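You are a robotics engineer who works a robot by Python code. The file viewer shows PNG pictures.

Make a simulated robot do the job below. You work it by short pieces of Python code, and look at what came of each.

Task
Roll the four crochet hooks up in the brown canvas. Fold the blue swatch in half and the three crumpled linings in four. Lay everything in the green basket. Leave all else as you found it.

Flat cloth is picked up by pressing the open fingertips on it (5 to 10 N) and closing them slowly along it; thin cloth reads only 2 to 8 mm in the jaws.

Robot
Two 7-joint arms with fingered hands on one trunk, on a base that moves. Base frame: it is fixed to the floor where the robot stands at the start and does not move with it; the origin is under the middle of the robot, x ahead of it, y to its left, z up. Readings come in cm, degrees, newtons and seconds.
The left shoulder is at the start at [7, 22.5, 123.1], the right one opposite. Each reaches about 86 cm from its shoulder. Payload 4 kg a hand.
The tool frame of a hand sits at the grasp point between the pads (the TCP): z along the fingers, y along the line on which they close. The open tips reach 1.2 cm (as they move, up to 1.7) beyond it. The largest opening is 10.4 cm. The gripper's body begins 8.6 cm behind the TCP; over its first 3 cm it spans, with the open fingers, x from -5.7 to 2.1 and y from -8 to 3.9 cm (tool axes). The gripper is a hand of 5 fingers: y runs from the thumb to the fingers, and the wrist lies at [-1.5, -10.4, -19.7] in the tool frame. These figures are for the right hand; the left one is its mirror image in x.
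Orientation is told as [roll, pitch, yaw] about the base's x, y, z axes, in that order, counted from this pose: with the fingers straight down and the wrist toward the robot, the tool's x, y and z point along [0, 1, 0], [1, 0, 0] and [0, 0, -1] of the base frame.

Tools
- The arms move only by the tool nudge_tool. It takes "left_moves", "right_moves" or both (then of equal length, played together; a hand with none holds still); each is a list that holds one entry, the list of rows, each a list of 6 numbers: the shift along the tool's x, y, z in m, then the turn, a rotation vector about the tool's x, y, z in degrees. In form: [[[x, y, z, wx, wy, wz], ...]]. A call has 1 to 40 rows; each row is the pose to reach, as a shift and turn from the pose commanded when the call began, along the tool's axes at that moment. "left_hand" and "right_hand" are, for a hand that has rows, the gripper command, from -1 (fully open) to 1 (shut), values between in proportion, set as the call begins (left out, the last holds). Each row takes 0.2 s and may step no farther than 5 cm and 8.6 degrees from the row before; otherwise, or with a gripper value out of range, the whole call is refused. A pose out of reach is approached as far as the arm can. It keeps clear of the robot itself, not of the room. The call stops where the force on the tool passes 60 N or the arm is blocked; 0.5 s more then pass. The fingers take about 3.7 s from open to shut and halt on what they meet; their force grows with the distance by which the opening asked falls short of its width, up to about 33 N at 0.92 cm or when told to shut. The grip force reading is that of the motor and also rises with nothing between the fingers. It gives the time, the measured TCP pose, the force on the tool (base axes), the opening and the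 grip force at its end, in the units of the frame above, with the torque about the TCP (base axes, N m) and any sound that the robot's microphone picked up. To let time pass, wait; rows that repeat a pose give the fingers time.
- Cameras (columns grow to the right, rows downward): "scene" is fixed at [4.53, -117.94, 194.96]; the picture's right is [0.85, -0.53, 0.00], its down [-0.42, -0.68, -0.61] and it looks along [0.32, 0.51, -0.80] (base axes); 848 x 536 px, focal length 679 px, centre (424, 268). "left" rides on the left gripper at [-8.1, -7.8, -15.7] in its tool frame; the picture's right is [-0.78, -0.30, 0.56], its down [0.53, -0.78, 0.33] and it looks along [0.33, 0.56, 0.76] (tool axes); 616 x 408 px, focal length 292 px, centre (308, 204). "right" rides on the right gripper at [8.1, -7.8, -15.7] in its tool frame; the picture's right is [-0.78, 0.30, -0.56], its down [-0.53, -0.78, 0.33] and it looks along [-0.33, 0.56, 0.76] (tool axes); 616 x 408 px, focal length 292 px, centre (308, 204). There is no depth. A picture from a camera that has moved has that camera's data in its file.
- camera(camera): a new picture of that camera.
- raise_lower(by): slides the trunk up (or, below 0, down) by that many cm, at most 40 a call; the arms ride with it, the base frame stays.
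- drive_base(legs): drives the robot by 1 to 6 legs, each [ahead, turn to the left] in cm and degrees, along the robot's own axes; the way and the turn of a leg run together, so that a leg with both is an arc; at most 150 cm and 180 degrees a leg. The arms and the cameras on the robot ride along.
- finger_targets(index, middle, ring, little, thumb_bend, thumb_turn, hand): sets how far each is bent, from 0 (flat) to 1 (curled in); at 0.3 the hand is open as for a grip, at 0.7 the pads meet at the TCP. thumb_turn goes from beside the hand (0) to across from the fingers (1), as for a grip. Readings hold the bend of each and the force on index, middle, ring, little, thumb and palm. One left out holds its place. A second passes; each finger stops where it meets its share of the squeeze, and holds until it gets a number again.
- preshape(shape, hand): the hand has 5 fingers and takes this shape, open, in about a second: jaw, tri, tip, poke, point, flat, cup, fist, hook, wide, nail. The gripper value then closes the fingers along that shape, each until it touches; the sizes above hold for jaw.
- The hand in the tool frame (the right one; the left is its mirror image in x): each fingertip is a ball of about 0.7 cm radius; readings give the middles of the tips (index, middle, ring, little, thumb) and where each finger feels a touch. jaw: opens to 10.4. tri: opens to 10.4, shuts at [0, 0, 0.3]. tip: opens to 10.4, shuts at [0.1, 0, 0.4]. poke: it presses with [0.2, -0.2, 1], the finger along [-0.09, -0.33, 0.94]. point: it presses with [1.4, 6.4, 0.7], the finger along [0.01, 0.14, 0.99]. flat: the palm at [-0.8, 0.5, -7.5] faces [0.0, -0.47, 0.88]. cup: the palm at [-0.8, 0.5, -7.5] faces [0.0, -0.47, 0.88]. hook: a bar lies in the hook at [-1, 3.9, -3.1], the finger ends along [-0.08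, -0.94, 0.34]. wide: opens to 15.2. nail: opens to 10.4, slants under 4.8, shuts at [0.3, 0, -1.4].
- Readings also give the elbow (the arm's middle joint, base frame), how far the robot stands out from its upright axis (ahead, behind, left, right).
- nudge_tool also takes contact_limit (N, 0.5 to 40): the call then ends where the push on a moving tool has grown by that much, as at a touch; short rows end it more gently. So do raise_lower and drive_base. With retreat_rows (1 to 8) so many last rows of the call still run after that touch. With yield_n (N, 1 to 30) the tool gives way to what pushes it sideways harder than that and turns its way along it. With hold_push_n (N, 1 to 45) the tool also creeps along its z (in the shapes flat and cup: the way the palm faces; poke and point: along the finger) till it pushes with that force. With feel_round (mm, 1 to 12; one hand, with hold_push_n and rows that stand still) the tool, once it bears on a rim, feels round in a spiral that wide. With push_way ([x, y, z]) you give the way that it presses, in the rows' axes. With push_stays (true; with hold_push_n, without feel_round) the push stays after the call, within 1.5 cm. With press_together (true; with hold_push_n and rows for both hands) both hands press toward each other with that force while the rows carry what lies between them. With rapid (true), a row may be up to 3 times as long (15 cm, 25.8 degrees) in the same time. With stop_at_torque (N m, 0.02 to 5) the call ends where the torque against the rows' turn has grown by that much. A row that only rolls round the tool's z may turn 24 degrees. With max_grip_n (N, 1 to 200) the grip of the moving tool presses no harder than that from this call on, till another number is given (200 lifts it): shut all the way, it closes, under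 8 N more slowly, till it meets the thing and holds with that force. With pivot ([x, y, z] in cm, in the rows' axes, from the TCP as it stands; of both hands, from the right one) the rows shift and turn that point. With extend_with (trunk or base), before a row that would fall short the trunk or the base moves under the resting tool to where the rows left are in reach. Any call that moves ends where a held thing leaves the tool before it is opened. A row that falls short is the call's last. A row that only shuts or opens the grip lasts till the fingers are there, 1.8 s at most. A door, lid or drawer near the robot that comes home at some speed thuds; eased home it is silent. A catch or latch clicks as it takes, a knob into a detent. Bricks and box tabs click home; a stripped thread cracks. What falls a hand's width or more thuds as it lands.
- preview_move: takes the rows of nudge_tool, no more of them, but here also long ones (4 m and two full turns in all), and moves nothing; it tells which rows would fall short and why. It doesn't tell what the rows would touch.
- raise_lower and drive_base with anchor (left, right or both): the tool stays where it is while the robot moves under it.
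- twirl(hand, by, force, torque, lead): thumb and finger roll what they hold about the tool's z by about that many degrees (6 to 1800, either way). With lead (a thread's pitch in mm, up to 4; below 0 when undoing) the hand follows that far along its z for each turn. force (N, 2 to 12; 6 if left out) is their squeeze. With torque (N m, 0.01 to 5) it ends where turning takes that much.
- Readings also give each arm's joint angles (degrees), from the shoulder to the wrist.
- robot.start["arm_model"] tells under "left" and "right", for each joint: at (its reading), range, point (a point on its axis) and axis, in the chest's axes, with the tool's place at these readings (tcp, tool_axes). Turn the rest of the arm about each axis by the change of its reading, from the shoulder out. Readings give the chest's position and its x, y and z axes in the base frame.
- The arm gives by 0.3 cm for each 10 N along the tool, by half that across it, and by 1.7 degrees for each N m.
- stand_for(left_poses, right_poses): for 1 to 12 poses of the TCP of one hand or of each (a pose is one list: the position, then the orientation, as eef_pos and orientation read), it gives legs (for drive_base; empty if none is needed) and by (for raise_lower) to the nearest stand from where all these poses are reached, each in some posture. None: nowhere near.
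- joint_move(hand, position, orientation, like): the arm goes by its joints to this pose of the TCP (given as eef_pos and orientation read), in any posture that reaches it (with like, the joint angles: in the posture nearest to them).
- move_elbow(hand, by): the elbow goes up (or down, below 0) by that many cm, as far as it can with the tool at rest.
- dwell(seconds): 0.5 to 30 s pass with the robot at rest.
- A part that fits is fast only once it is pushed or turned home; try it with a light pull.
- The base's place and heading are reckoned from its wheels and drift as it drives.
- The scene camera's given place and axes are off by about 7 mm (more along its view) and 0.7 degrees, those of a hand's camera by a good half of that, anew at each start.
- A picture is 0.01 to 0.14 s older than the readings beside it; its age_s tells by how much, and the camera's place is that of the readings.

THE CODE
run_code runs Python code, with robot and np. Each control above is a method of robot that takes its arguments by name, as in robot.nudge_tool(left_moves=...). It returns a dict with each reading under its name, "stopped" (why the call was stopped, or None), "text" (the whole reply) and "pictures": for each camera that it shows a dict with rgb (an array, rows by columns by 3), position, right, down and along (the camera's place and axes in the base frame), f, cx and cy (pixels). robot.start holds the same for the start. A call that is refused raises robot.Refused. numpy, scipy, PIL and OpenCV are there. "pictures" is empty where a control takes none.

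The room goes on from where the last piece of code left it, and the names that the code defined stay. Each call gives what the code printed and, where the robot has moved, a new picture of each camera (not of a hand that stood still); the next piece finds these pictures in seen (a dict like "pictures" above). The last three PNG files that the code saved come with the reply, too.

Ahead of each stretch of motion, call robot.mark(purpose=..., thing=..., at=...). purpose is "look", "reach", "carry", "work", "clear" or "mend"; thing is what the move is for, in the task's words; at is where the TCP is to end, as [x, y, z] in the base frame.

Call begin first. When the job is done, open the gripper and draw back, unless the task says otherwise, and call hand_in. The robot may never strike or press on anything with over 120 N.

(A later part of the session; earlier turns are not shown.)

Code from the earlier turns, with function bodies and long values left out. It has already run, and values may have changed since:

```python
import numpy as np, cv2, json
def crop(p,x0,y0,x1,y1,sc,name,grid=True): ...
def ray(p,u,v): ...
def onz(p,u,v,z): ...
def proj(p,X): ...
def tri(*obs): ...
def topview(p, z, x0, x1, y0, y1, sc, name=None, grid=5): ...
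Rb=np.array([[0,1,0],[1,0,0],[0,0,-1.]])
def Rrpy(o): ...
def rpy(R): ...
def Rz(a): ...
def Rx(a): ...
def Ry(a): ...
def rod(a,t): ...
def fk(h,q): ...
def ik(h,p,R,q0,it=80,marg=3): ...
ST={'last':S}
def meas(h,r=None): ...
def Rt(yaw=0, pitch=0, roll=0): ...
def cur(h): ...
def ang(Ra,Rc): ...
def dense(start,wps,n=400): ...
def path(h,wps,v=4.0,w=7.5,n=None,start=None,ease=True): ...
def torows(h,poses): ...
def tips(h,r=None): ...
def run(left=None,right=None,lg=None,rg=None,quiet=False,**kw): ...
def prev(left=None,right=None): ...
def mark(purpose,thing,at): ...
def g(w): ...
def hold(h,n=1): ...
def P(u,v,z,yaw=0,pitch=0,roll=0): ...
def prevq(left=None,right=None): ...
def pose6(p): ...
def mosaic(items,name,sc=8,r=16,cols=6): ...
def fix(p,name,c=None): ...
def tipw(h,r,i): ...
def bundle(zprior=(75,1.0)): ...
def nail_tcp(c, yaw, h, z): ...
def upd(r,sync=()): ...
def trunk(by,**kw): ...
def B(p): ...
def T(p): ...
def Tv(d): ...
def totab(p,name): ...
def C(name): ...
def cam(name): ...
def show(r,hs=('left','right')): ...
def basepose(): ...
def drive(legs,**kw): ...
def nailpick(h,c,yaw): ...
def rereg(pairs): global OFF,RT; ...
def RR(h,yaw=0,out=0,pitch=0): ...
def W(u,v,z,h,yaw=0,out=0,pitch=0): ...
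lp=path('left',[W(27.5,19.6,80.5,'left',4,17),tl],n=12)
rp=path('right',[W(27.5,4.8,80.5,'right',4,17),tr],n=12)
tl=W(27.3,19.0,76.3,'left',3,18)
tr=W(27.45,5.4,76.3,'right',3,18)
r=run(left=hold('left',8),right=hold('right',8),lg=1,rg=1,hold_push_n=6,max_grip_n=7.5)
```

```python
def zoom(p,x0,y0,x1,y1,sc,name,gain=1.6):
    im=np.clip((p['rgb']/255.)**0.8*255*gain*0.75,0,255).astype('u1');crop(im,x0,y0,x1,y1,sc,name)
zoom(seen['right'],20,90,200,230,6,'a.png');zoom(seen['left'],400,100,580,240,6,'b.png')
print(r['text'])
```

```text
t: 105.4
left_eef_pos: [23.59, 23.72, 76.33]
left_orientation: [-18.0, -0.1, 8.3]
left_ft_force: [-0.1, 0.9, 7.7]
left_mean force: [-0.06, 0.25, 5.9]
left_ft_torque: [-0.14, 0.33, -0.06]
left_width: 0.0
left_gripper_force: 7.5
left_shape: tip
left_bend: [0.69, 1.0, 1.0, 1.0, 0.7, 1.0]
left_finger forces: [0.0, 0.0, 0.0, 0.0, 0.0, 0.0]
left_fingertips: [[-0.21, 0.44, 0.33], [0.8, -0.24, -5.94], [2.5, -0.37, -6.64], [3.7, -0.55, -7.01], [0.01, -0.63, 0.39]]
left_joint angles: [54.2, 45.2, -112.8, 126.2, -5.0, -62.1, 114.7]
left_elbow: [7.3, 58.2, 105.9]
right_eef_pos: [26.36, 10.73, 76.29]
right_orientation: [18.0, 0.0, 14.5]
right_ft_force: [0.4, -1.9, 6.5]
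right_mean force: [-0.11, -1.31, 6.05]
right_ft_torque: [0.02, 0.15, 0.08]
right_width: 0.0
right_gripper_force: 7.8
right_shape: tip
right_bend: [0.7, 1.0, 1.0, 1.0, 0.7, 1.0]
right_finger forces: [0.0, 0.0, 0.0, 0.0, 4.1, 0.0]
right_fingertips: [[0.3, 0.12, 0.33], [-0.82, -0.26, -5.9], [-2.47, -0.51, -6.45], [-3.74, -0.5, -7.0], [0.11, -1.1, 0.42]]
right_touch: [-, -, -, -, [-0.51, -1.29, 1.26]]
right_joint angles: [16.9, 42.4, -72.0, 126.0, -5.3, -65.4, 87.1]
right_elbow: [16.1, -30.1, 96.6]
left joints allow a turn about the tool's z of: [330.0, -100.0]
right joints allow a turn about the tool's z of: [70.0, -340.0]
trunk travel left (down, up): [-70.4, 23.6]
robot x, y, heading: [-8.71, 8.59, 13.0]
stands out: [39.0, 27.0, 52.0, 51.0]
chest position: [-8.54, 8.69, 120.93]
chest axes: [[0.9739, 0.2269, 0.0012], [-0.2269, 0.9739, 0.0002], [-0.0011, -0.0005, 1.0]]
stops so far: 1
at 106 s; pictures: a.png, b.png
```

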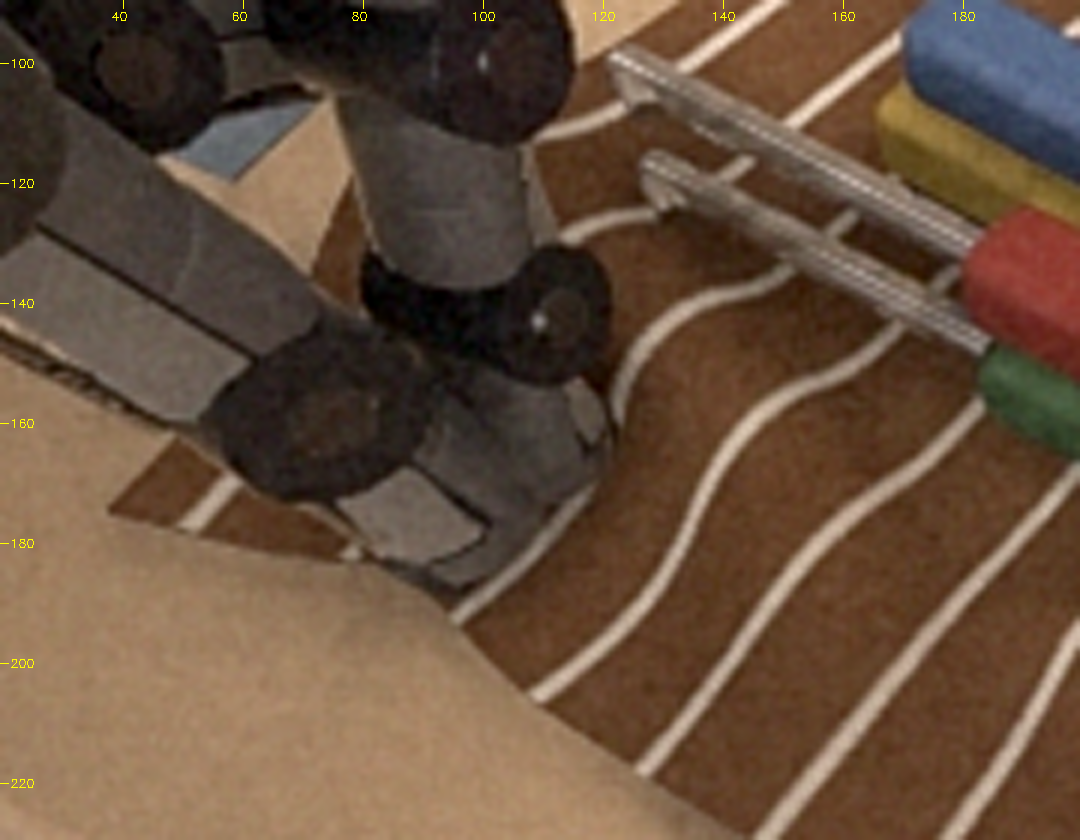

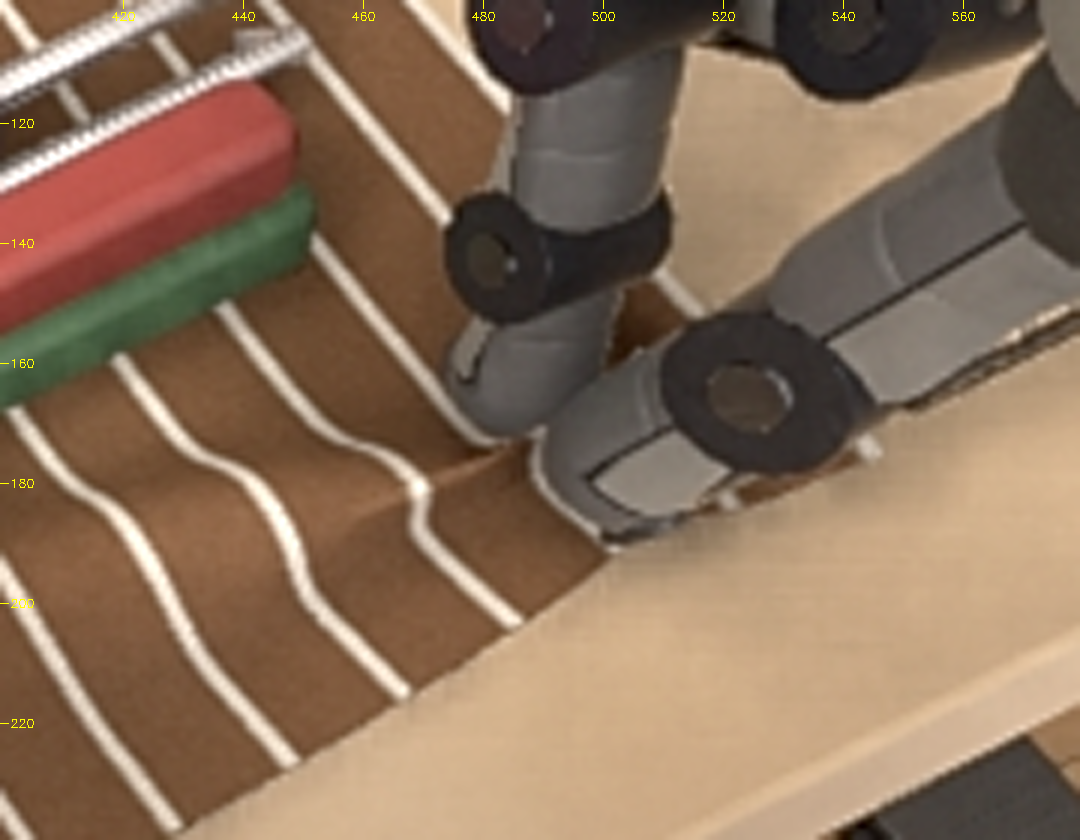

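```python
r=run(left=path('left',[W(27.5,18.8,78.3,'left',3,18)],n=3),right=path('right',[W(27.6,5.5,78.3,'right',3,18)],n=3))
def zz(n1=(20,70,220,240),n2=(380,70,580,240),sc=5):
    a=cam('right');b=cam('left');zoom(a,*n1,sc,'a.png');zoom(b,*n2,sc,'b.png');return a,b
Rc,Lc=zz()
```

```text
t 107.6 stopped: None chest z 120.92
  left uvz [27.61 18.82 78.01] rpy [-17.9  -0.1  -3. ] F [0.6 1.7 1. ] w 0.0 gf 2.6 ff [0.0, 0.1, 0.1, 0.0, 0.1, 0.1]
    idx [28.03 18.5  77.76] thb [26.98 18.75 77.63] mid [27.4 21.3 83.3] q [56, 46, -112, 129, -2, -64, 113] elb [ 18.  56. 107.]
  right uvz [27.67  5.42 77.94] rpy [17.9 -0.1  3. ] F [ 1.5 -0.  -2.6] w 0.0 gf 3.5 ff [0.0, 0.1, 0.1, 0.0, 0.0, 0.0]
    idx [27.93  5.76 77.65] thb [26.54  5.39 77.63] mid [27.4  3.  82.9] q [18, 43, -71, 129, -4, -68, 86] elb [ 10. -33.  97.]
  | stops so far: 1
at 108 s; pictures: scene, right, left, a.png, b.png
```

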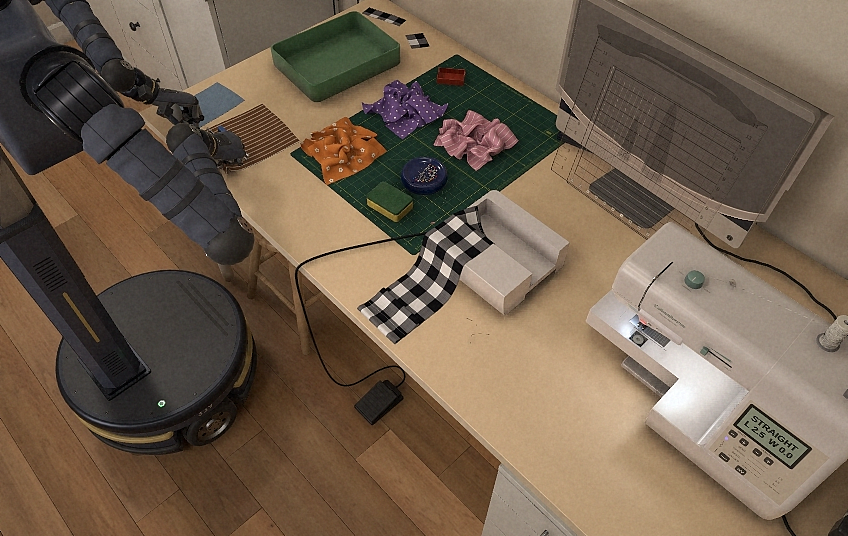

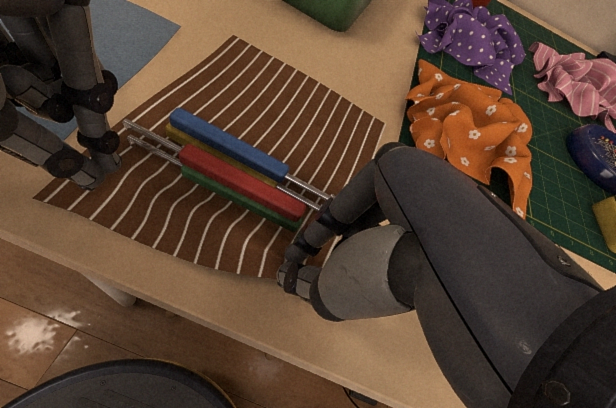

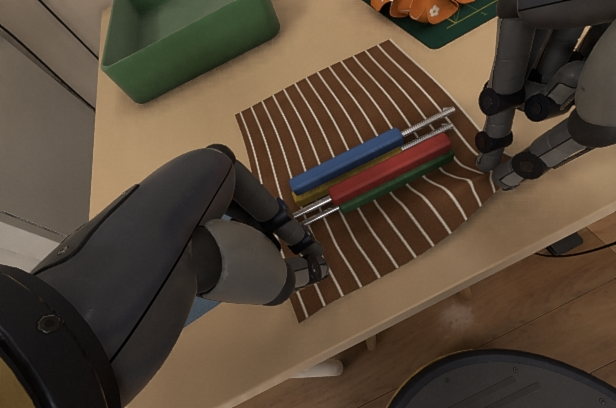

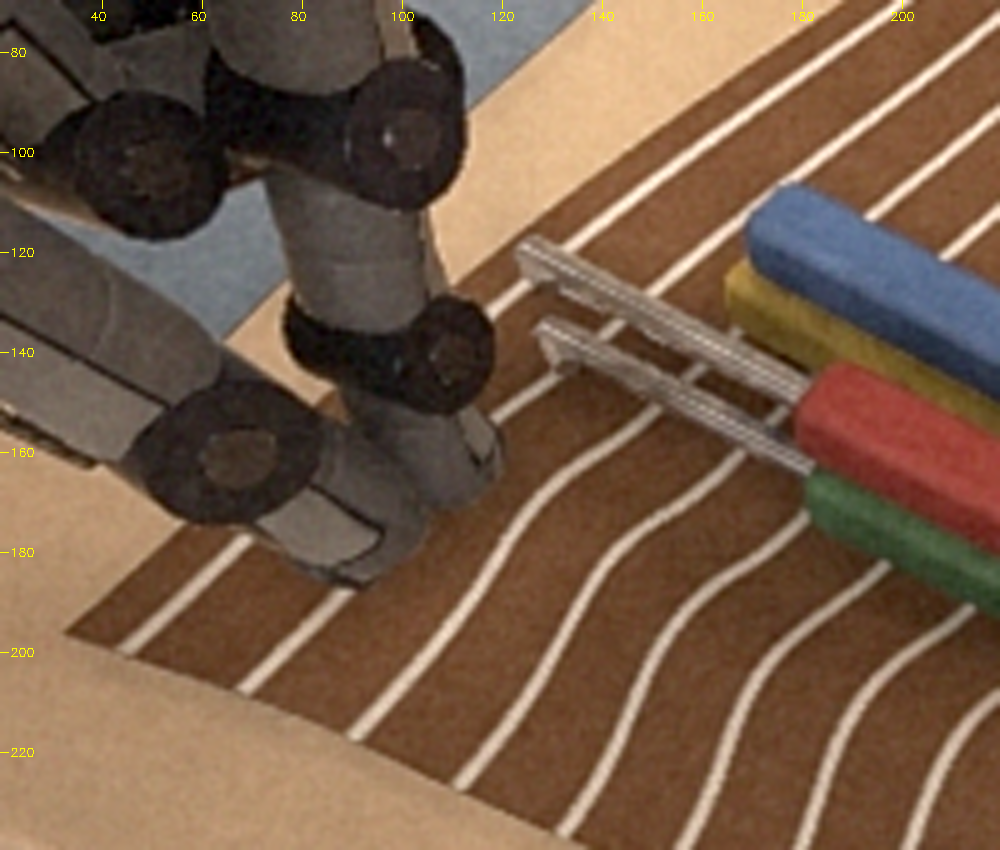

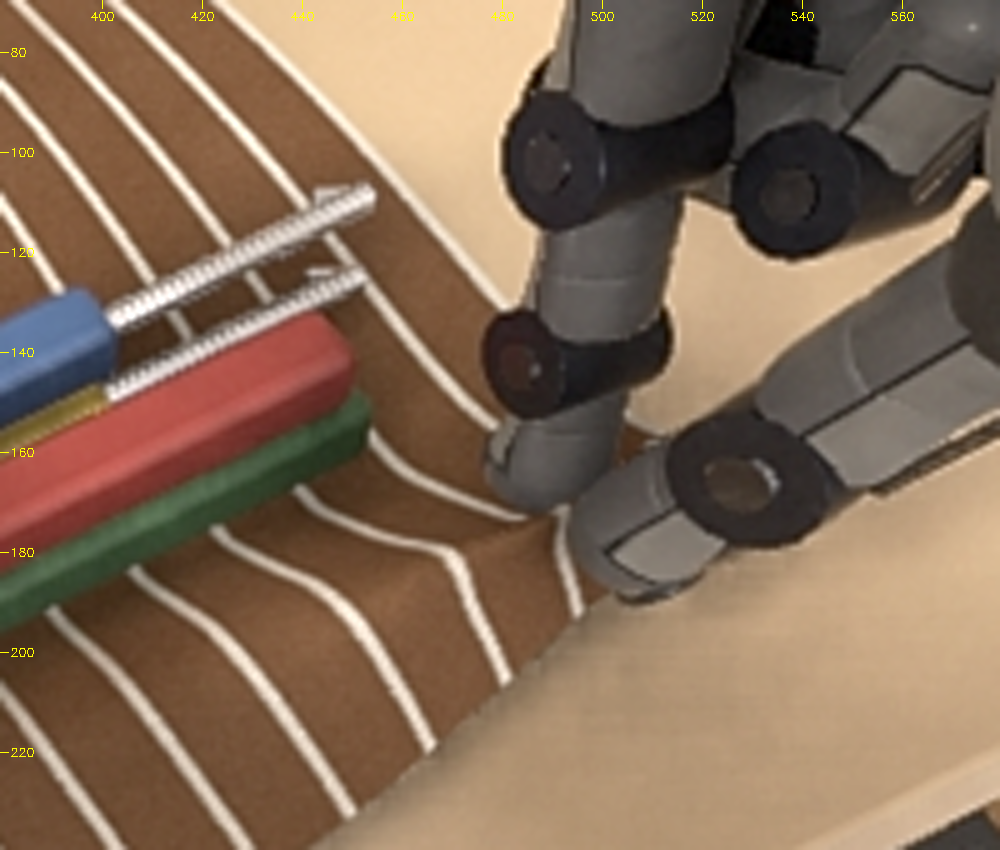

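```python
def gap(h,r=None):
    r=r or ST['last'];t=np.array(r[h+'_fingertips']);return round(float(np.linalg.norm(t[0]-t[4])),2)
print(gap('left'),gap('right'))
print('corner',tri((Rc,32.5,196),(Lc,300,321.5)))
print('stripe ends',tri((Rc,44,200.5),(Lc,307,316)),tri((Rc,68,208),(Lc,325,306)),tri((Rc,90,217.5),(Lc,343,296.5)))
topview(Rc,75.3,18,50,-2,26,25,'a.png',5);topview(Lc,75.3,18,50,-2,26,25,'b.png',5)
```

```text
1.09 1.43
corner (array([24.87, 21.47, 75.35]), [0.01, 0.01])
stripe ends (array([25.01, 20.94, 75.13]), [0.03, 0.03]) (array([25.16, 19.56, 75.1 ]), [0.04, 0.04]) (array([25.24, 18.18, 75.01]), [0.04, 0.04])
at 108 s; pictures: a.png, b.png
```

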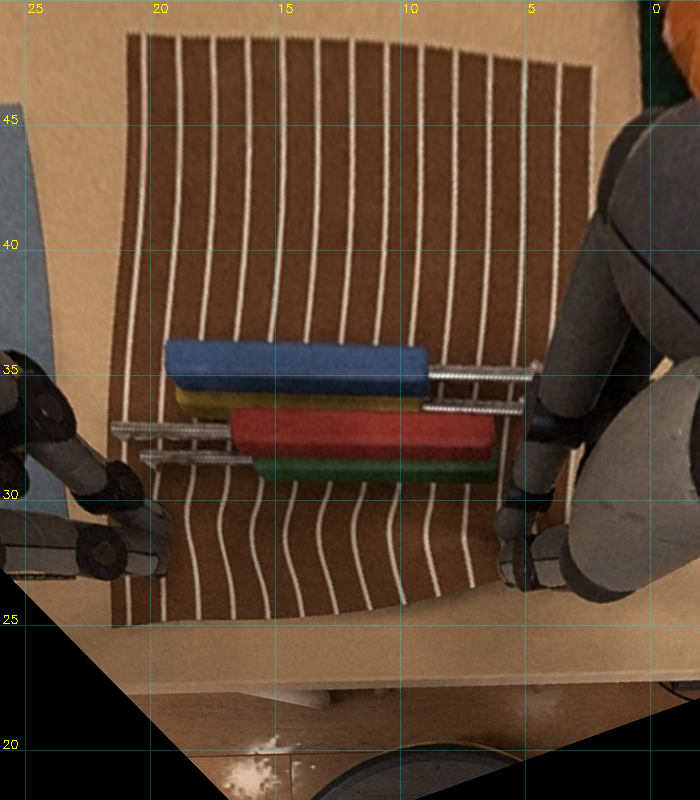

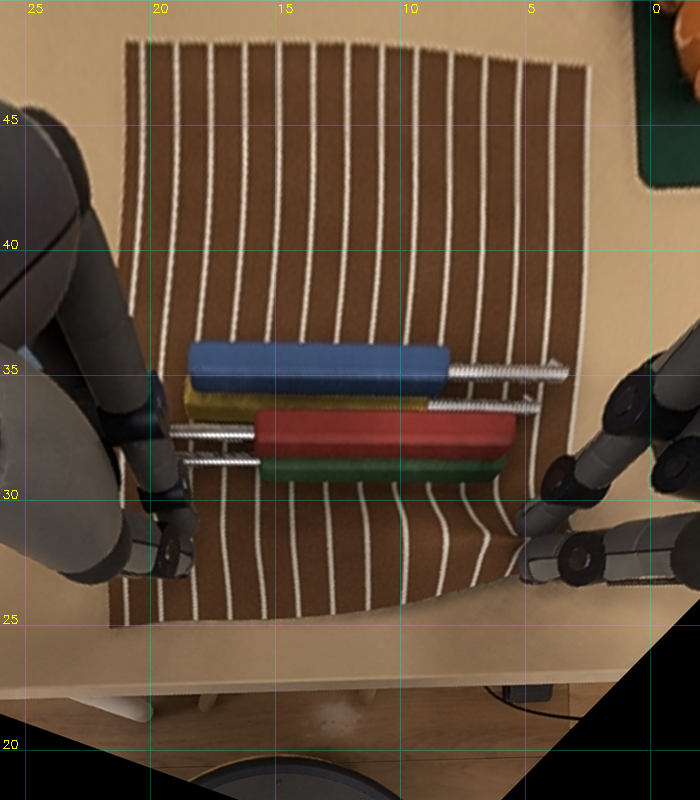

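```python
mark('mend','brown canvas',[27.6,18.4,76.3])
tl=W(27.65,18.5,76.3,'left',2,18)
r=run(left=[W(27.65,18.5,78.0,'left',2,18)]*4+[W(27.65,18.5,77.2,'left',2,18),tl],lg=g(2.9),quiet=True)
r=run(left=[tl]*4,hold_push_n=8)
r=run(left=hold('left',8),lg=1,hold_push_n=8,max_grip_n=7.5)
print(gap('left'),gap('right'))
Rc,Lc=zz()
```

```text
t 111.4 stopped: None chest z 120.93
  left uvz [27.85 18.47 76.14] rpy [-18.   -0.4  -2.1] F [0.5 1.2 8.8] w 2.05 gf 0.5 ff [2.7, 0.0, 0.0, 0.0, 1.4, 0.1]
    idx [29.38 18.19 75.85] thb [26.53 18.41 76.05] mid [27.5 20.8 80.6] q [53, 44, -111, 125, -5, -63, 114] elb [ 18.  55. 105.]
  | left_touch: [[0.51, 1.55, 1.05], -, -, -, [0.56, -1.46, 1.02]] | stops so far: 1
t 113.2 stopped: None chest z 120.92
  left uvz [27.8  18.46 76.02] rpy [-18.   -0.2  -2.1] F [-1.2  2.1  6.9] w 1.17 gf 7.3 ff [0.5, 0.0, 0.1, 0.0, 2.3, 0.0]
    idx [28.49 18.21 75.92] thb [27.18 18.23 75.99] mid [27.7 21.1 81.4] q [53, 44, -111, 125, -5, -63, 114] elb [ 18.  55. 105.]
  | left_touch: [[0.25, 0.76, 0.93], -, -, -, [0.34, -0.68, 0.88]] | stops so far: 1
1.31 1.43
at 114 s; pictures: scene, left, a.png, b.png
```

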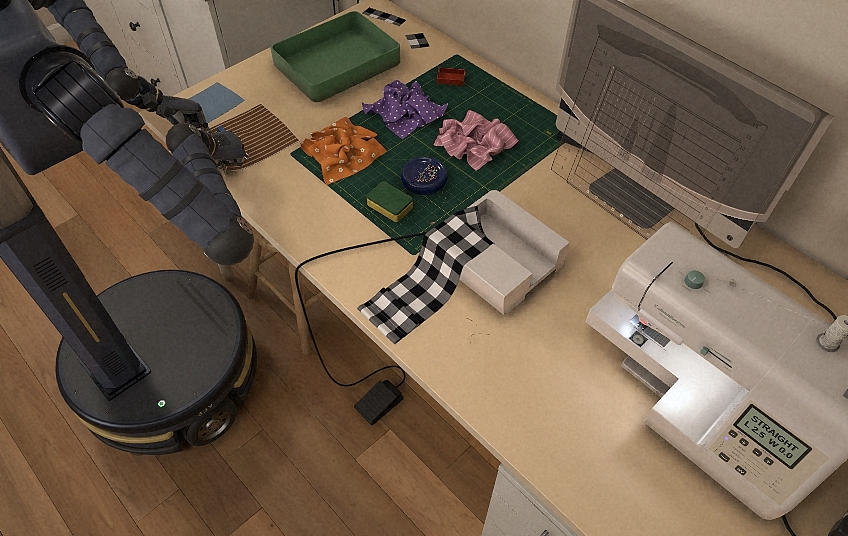

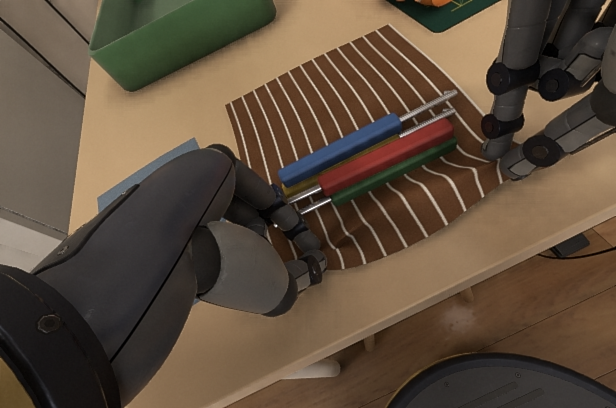

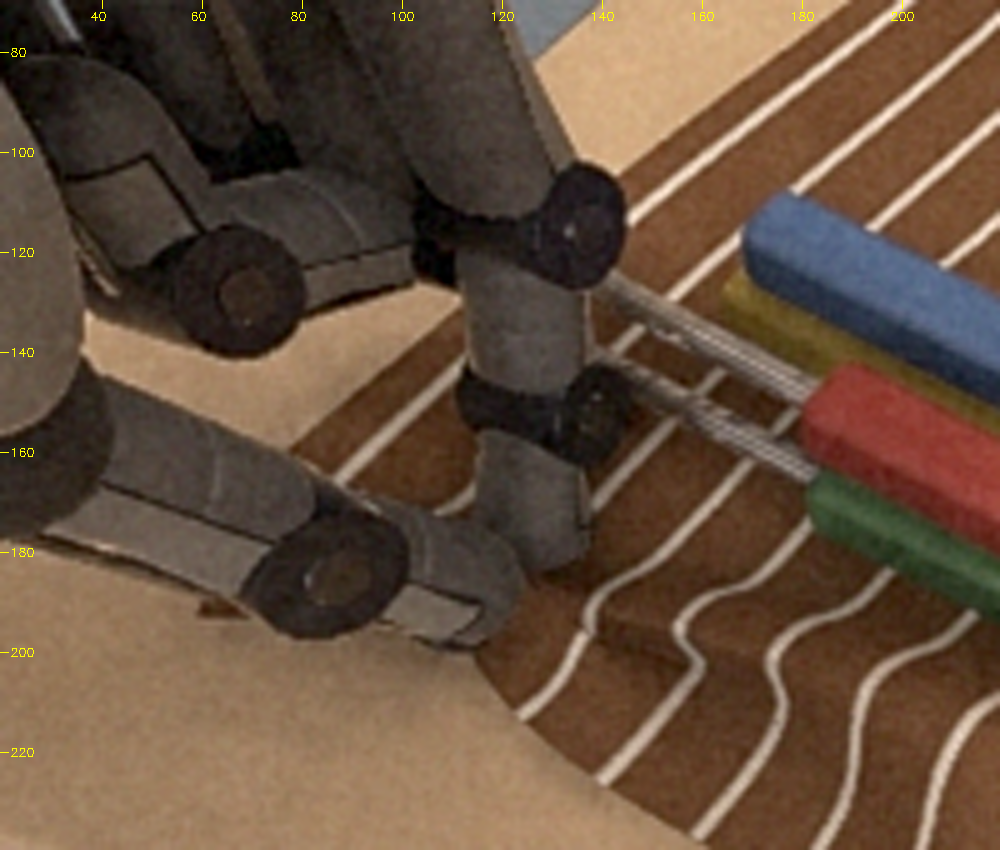

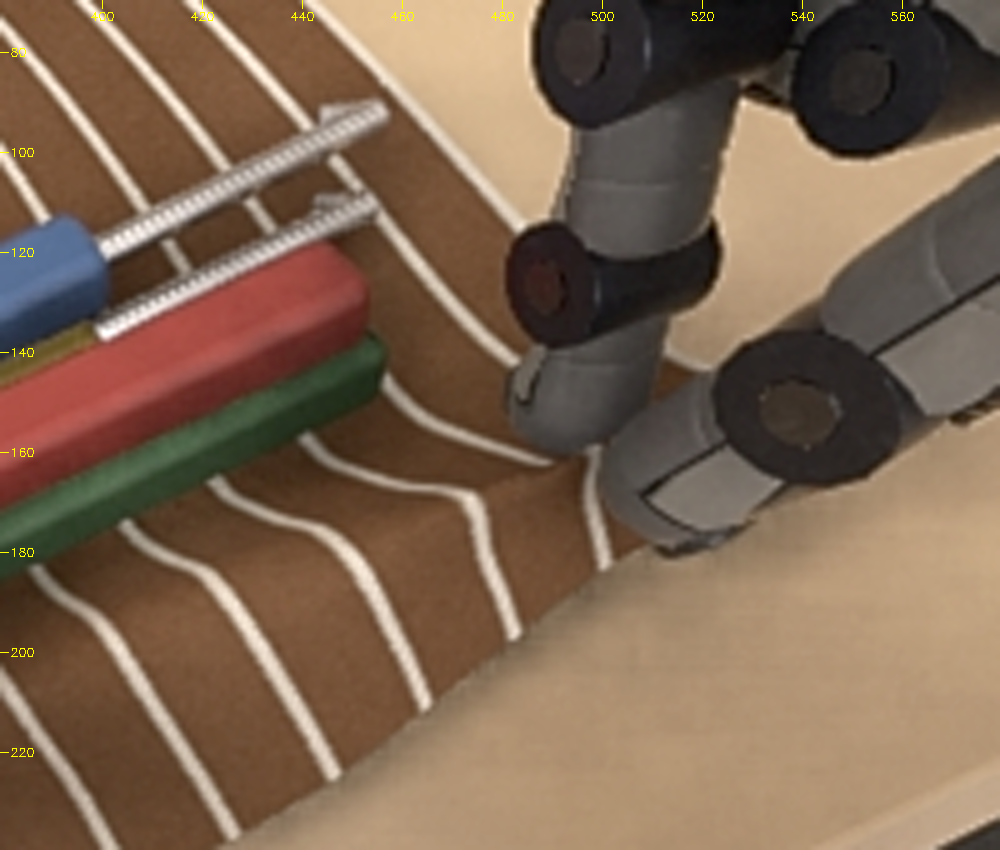

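```python
r=run(left=hold('left',2),right=hold('right',2),lg=1,rg=1,max_grip_n=20,quiet=True)
r=run(left=path('left',[W(27.8,18.4,78.0,'left',2,18)],n=3))
print(gap('left'),gap('right'),r['right_gripper_force'])
Rc,Lc=zz()
```

```text
t 117.9 stopped: stopped in row 3 (left hand): the held thing left the tool; the commanded pose is now the measured one chest z 120.92
  left uvz [27.81 18.5  77.8 ] rpy [-17.9  -0.1  -2. ] F [0.4 1.6 1. ] w 0.0 gf 3.3 ff [0.1, 0.0, 0.1, 0.0, 0.0, 0.0]
    idx [28.51 18.21 77.36] thb [27.36 18.4  77.5 ] mid [27.4 20.8 82.3] q [54, 45, -110, 128, -2, -65, 113] elb [ 18.  56. 106.]
  | stops so far: 1 | stopped in row 3 (left hand): the held thing left the tool; the commanded pose is now the measured one
1.18 1.27 8.5
at 118 s; pictures: scene, left, a.png, b.png
```

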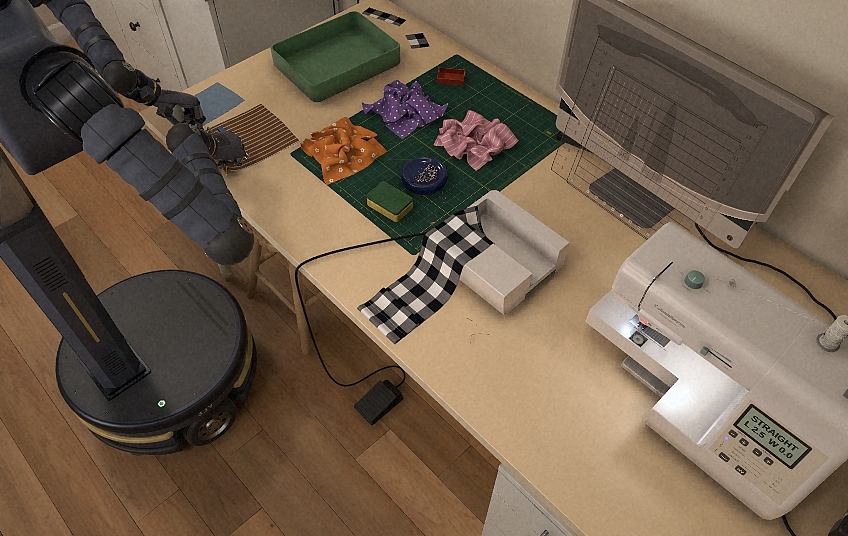

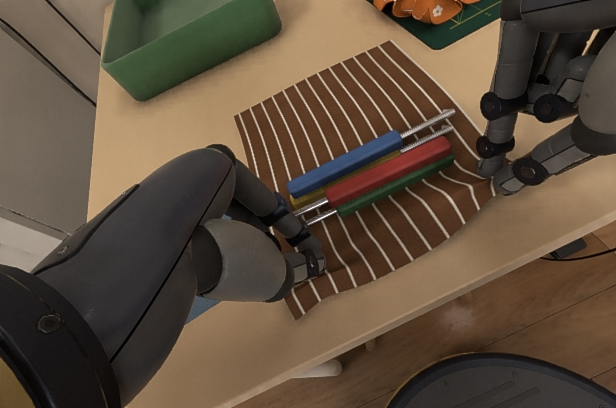

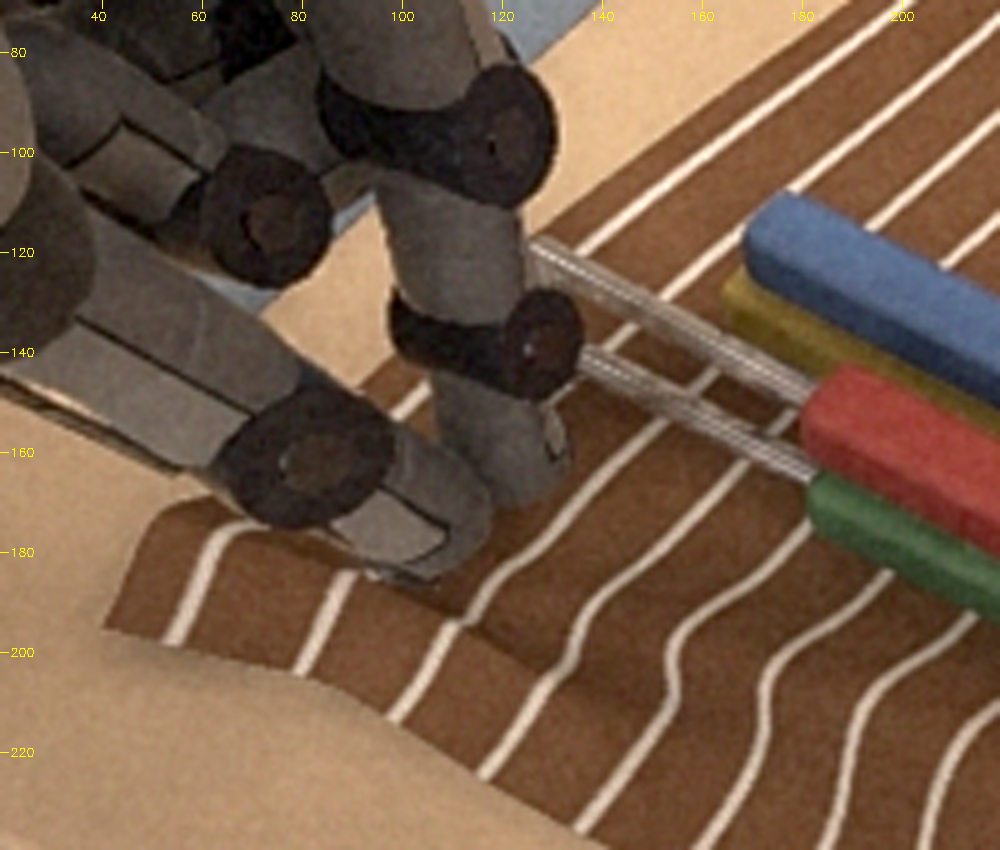

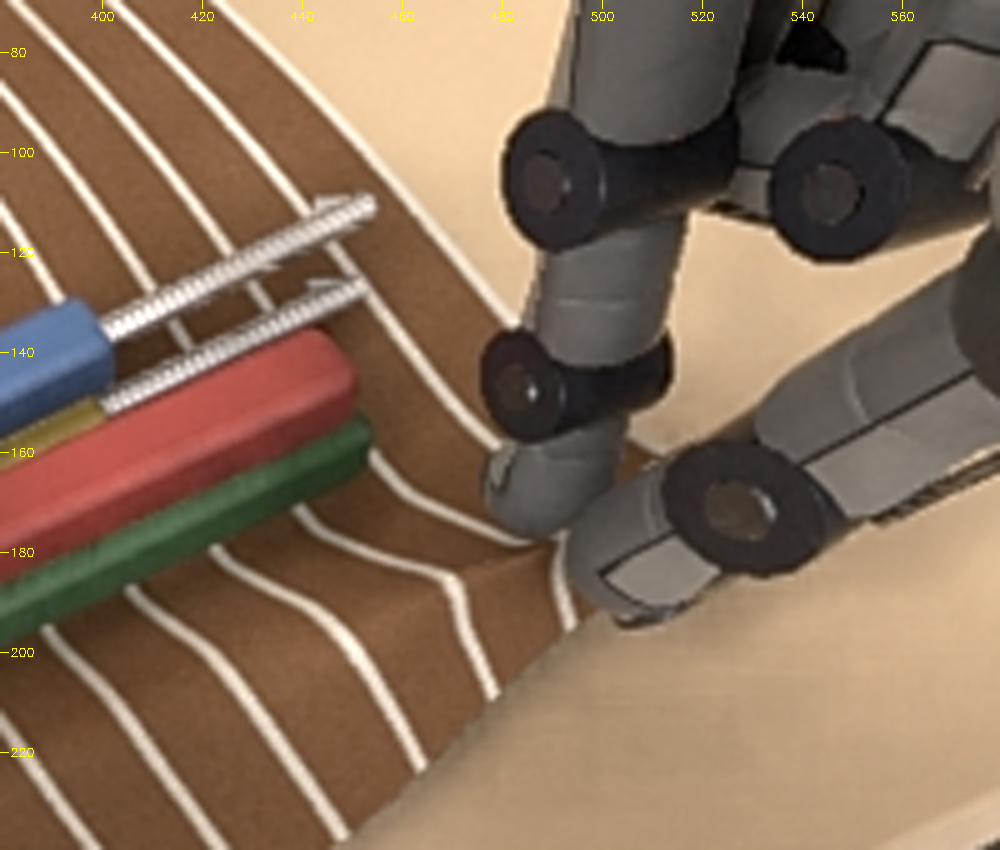

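```python
zoom(Lc,270,190,430,330,7,'a.png')
print('corner',tri((Rc,40.5,195),(Lc,296,319.5)))
for a,b in [((54,198.5),(303,313)),((79,204.5),(321,301)),((97.5,213.5),(338,292)),((115.5,225),(355,285)),((135,236),(374,277))]: print(tri((Rc,*a),(Lc,*b)))
def epi(pa,uv,pb,zs=np.arange(75,78.1,0.5)):
    return [(float(z),onz(pa,*uv,z)[:2].round(1).tolist(),proj(pb,onz(pa,*uv,z)).round(0).tolist()) for z in zs]
for uv in [(64,175),(130,186),(155,199)]: print(epi(Rc,uv,Lc))
topview(Rc,75.3,18,40,-2,26,35,'b.png',5)
```

```text
corner (array([25.14, 21.21, 75.48]), [0.02, 0.02])
(array([25.4 , 20.69, 75.16]), [0.0, 0.0])
(array([25.65, 19.25, 75.25]), [0.05, 0.05])
(array([25.65, 17.93, 75.37]), [0.01, 0.01])
(array([25.6 , 16.71, 75.15]), [0.04, 0.04])
(array([25.55, 15.33, 75.1 ]), [0.06, 0.06])
[(75.0, [27.1, 21.5], [285.0, 296.0]), (75.5, [26.9, 21.2], [288.0, 294.0]), (76.0, [26.7, 20.8], [291.0, 293.0]), (76.5, [26.6, 20.5], [294.0, 291.0]), (77.0, [26.4, 20.1], [297.0, 289.0]), (77.5, [26.2, 19.7], [301.0, 288.0]), (78.0, [26.1, 19.4], [304.0, 286.0])]
[(75.0, [28.4, 17.8], [326.0, 258.0]), (75.5, [28.2, 17.6], [328.0, 256.0]), (76.0, [28.0, 17.3], [331.0, 255.0]), (76.5, [27.8, 17.0], [334.0, 253.0]), (77.0, [27.6, 16.8], [337.0, 251.0]), (77.5, [27.4, 16.5], [341.0, 250.0]), (78.0, [27.2, 16.3], [344.0, 248.0])]
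[(75.0, [28.3, 15.9], [349.0, 247.0]), (75.5, [28.1, 15.7], [352.0, 246.0]), (76.0, [27.9, 15.5], [355.0, 244.0]), (76.5, [27.7, 15.3], [358.0, 242.0]), (77.0, [27.5, 15.1], [361.0, 241.0]), (77.5, [27.3, 14.9], [365.0, 239.0]), (78.0, [27.1, 14.6], [368.0, 237.0])]
at 118 s; pictures: a.png, b.png
```

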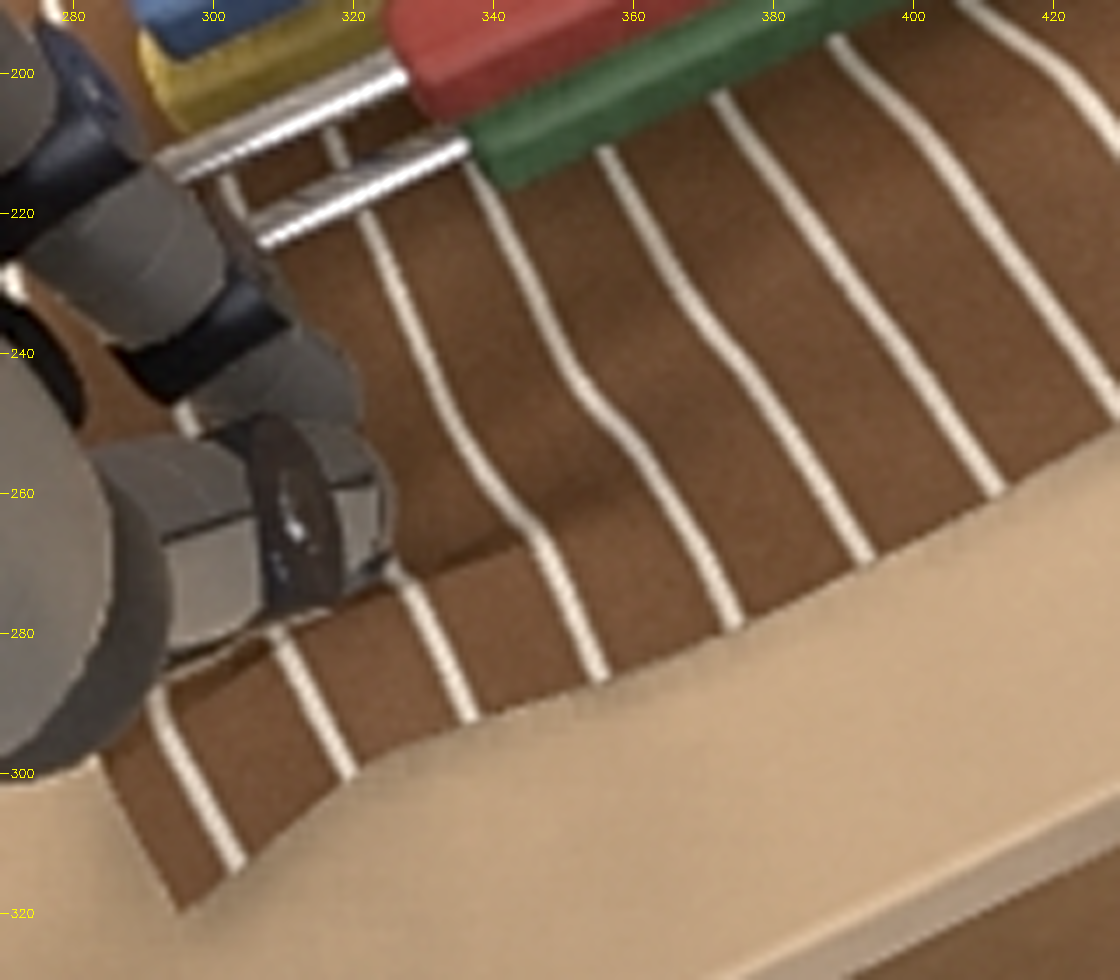

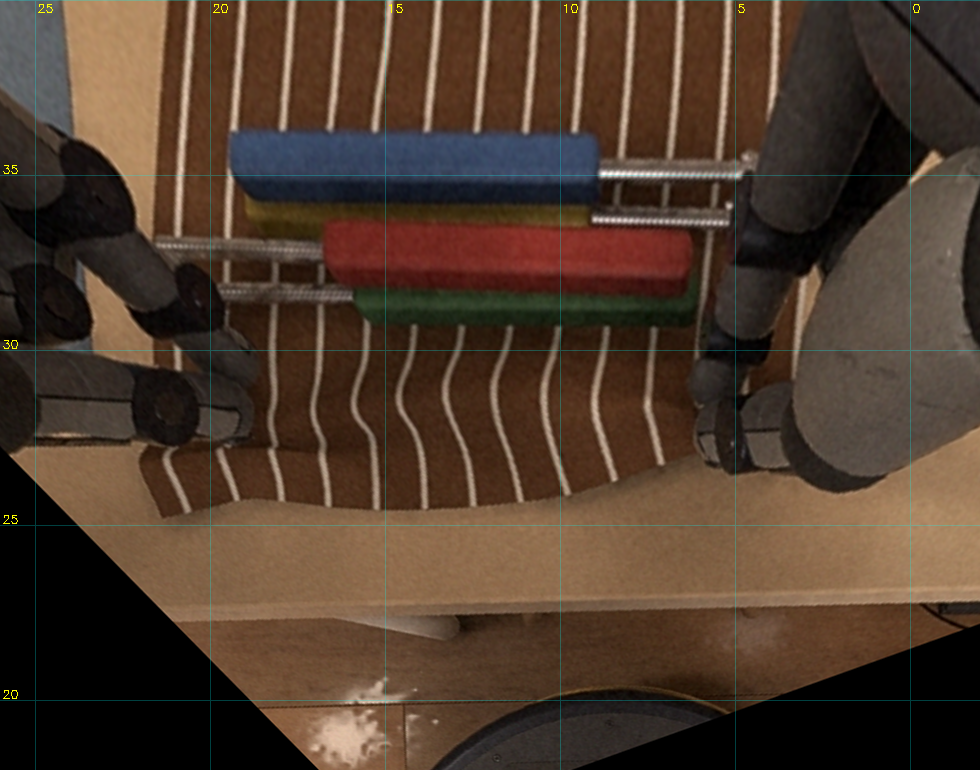

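```python
tl=W(27.35,19.9,76.3,'left',0,18)
r=run(left=path('left',[W(27.35,19.9,77.9,'left',0,18)],n=7),lg=g(3.3),max_grip_n=20)
r=run(left=path('left',[tl],n=2)+[tl]*3,hold_push_n=5)
r=run(left=hold('left',14),lg=1,hold_push_n=5,max_grip_n=7.5)
print(gap('left'),gap('right'))
Rc,Lc=zz()
```

```text
t 122.7 stopped: None chest z 120.92
  left uvz [27.34 19.88 77.87] rpy [-18.   -0.1   0.1] F [0.5 1.6 0.4] w 3.45 gf 0.0 ff [0.1, 0.0, 0.1, 0.0, 0.1, 0.1]
    idx [29.83 19.82 77.49] thb [24.89 19.85 77.59] mid [27.  22.1 82.1] q [53, 48, -110, 130, -4, -65, 114] elb [ 17.  57. 106.]
  | stops so far: 1
t 124.3 stopped: None chest z 120.92
  left uvz [27.36 19.96 76.45] rpy [-18.   -0.1   0.1] F [ 0.5  1.1 -0.4] w 3.41 gf 0.2 ff [0.1, 0.0, 0.0, 0.0, 0.0, 0.0]
    idx [29.76 19.79 76.07] thb [24.91 19.92 76.17] mid [27.  22.2 80.7] q [51, 47, -110, 127, -6, -64, 115] elb [ 17.  57. 106.]
  | stops so far: 1
t 128.4 stopped: None chest z 120.92
  left uvz [27.29 19.83 76.33] rpy [-18.   -0.1   0.1] F [0.8 1.2 4.5] w 0.0 gf 7.6 ff [0.0, 0.0, 0.1, 0.0, 4.3, 0.1]
    idx [27.72 19.5  76.07] thb [26.41 19.79 75.9 ] mid [27.1 22.4 81.6] q [51, 47, -110, 127, -6, -64, 115] elb [ 17.  56. 105.]
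  | left_touch: [-, -, -, -, [0.71, -1.25, 1.17]] | stops so far: 1
1.35 1.27
at 129 s; pictures: scene, left, a.png, b.png
```

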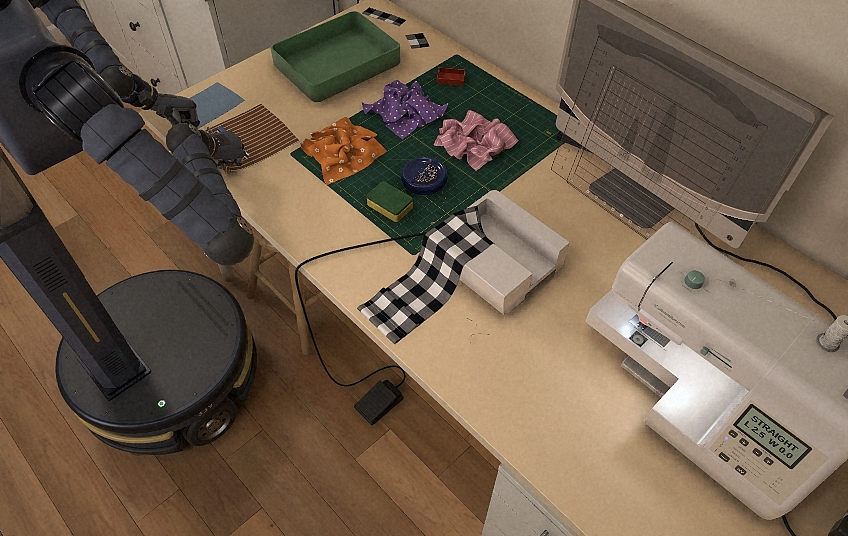

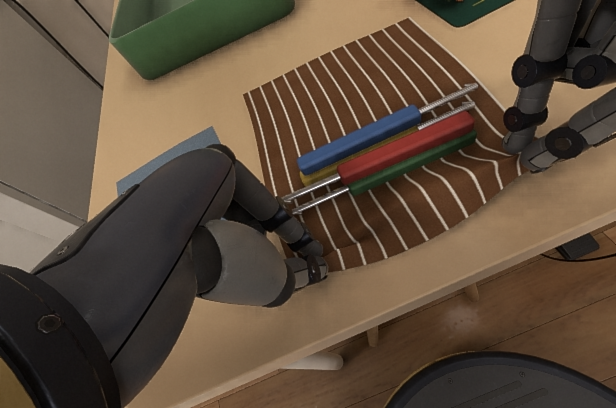

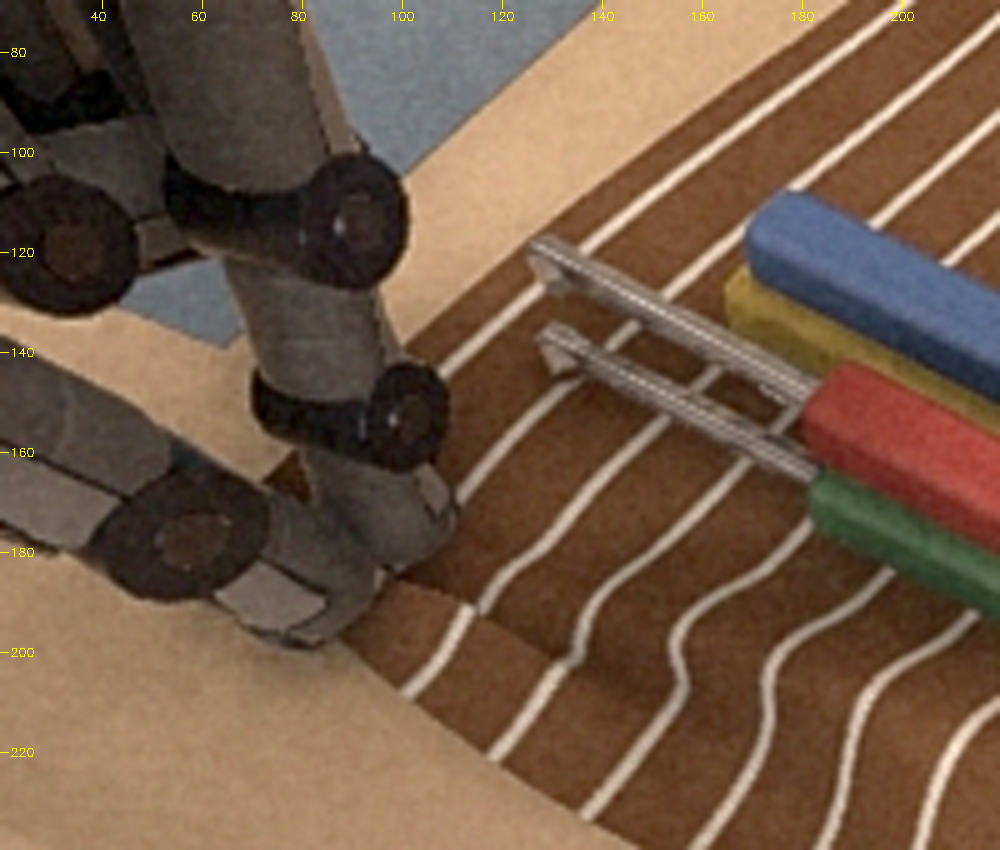

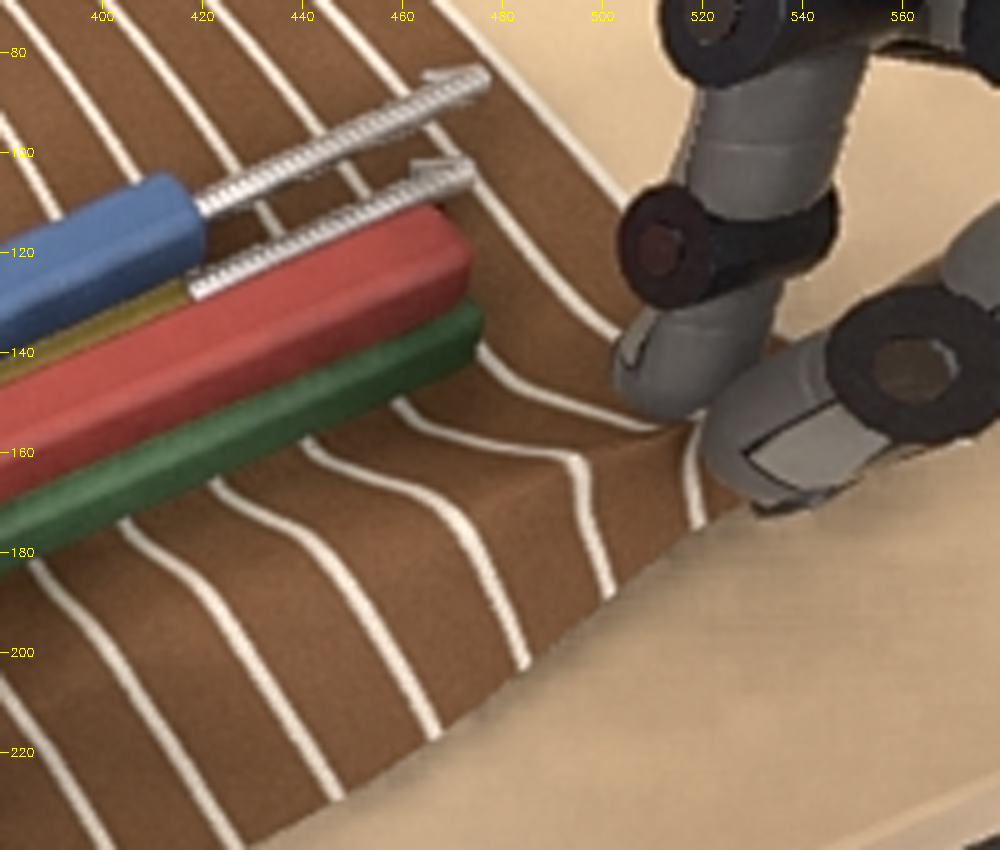

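```python
mark('work','brown canvas',[27.7,19.8,78])
r=run(left=path('left',[W(27.6,19.8,78.2,'left',0,18)],n=4))
print(gap('left'),gap('right'))
Rc,Lc=zz()
```

```text
t 130.4 stopped: None chest z 120.92
  left uvz [27.7  19.77 77.94] rpy [-18.   -0.1   0.1] F [-0.   0.4  0.2] w 0.0 gf 6.4 ff [0.1, 0.0, 0.0, 0.1, 0.0, 0.0]
    idx [28.13 19.45 77.68] thb [26.96 19.79 77.64] mid [27.5 22.3 82.9] q [52, 48, -108, 129, -3, -65, 113] elb [ 17.  57. 106.]
  | stops so far: 1
1.22 1.27
at 131 s; pictures: scene, left, a.png, b.png
```

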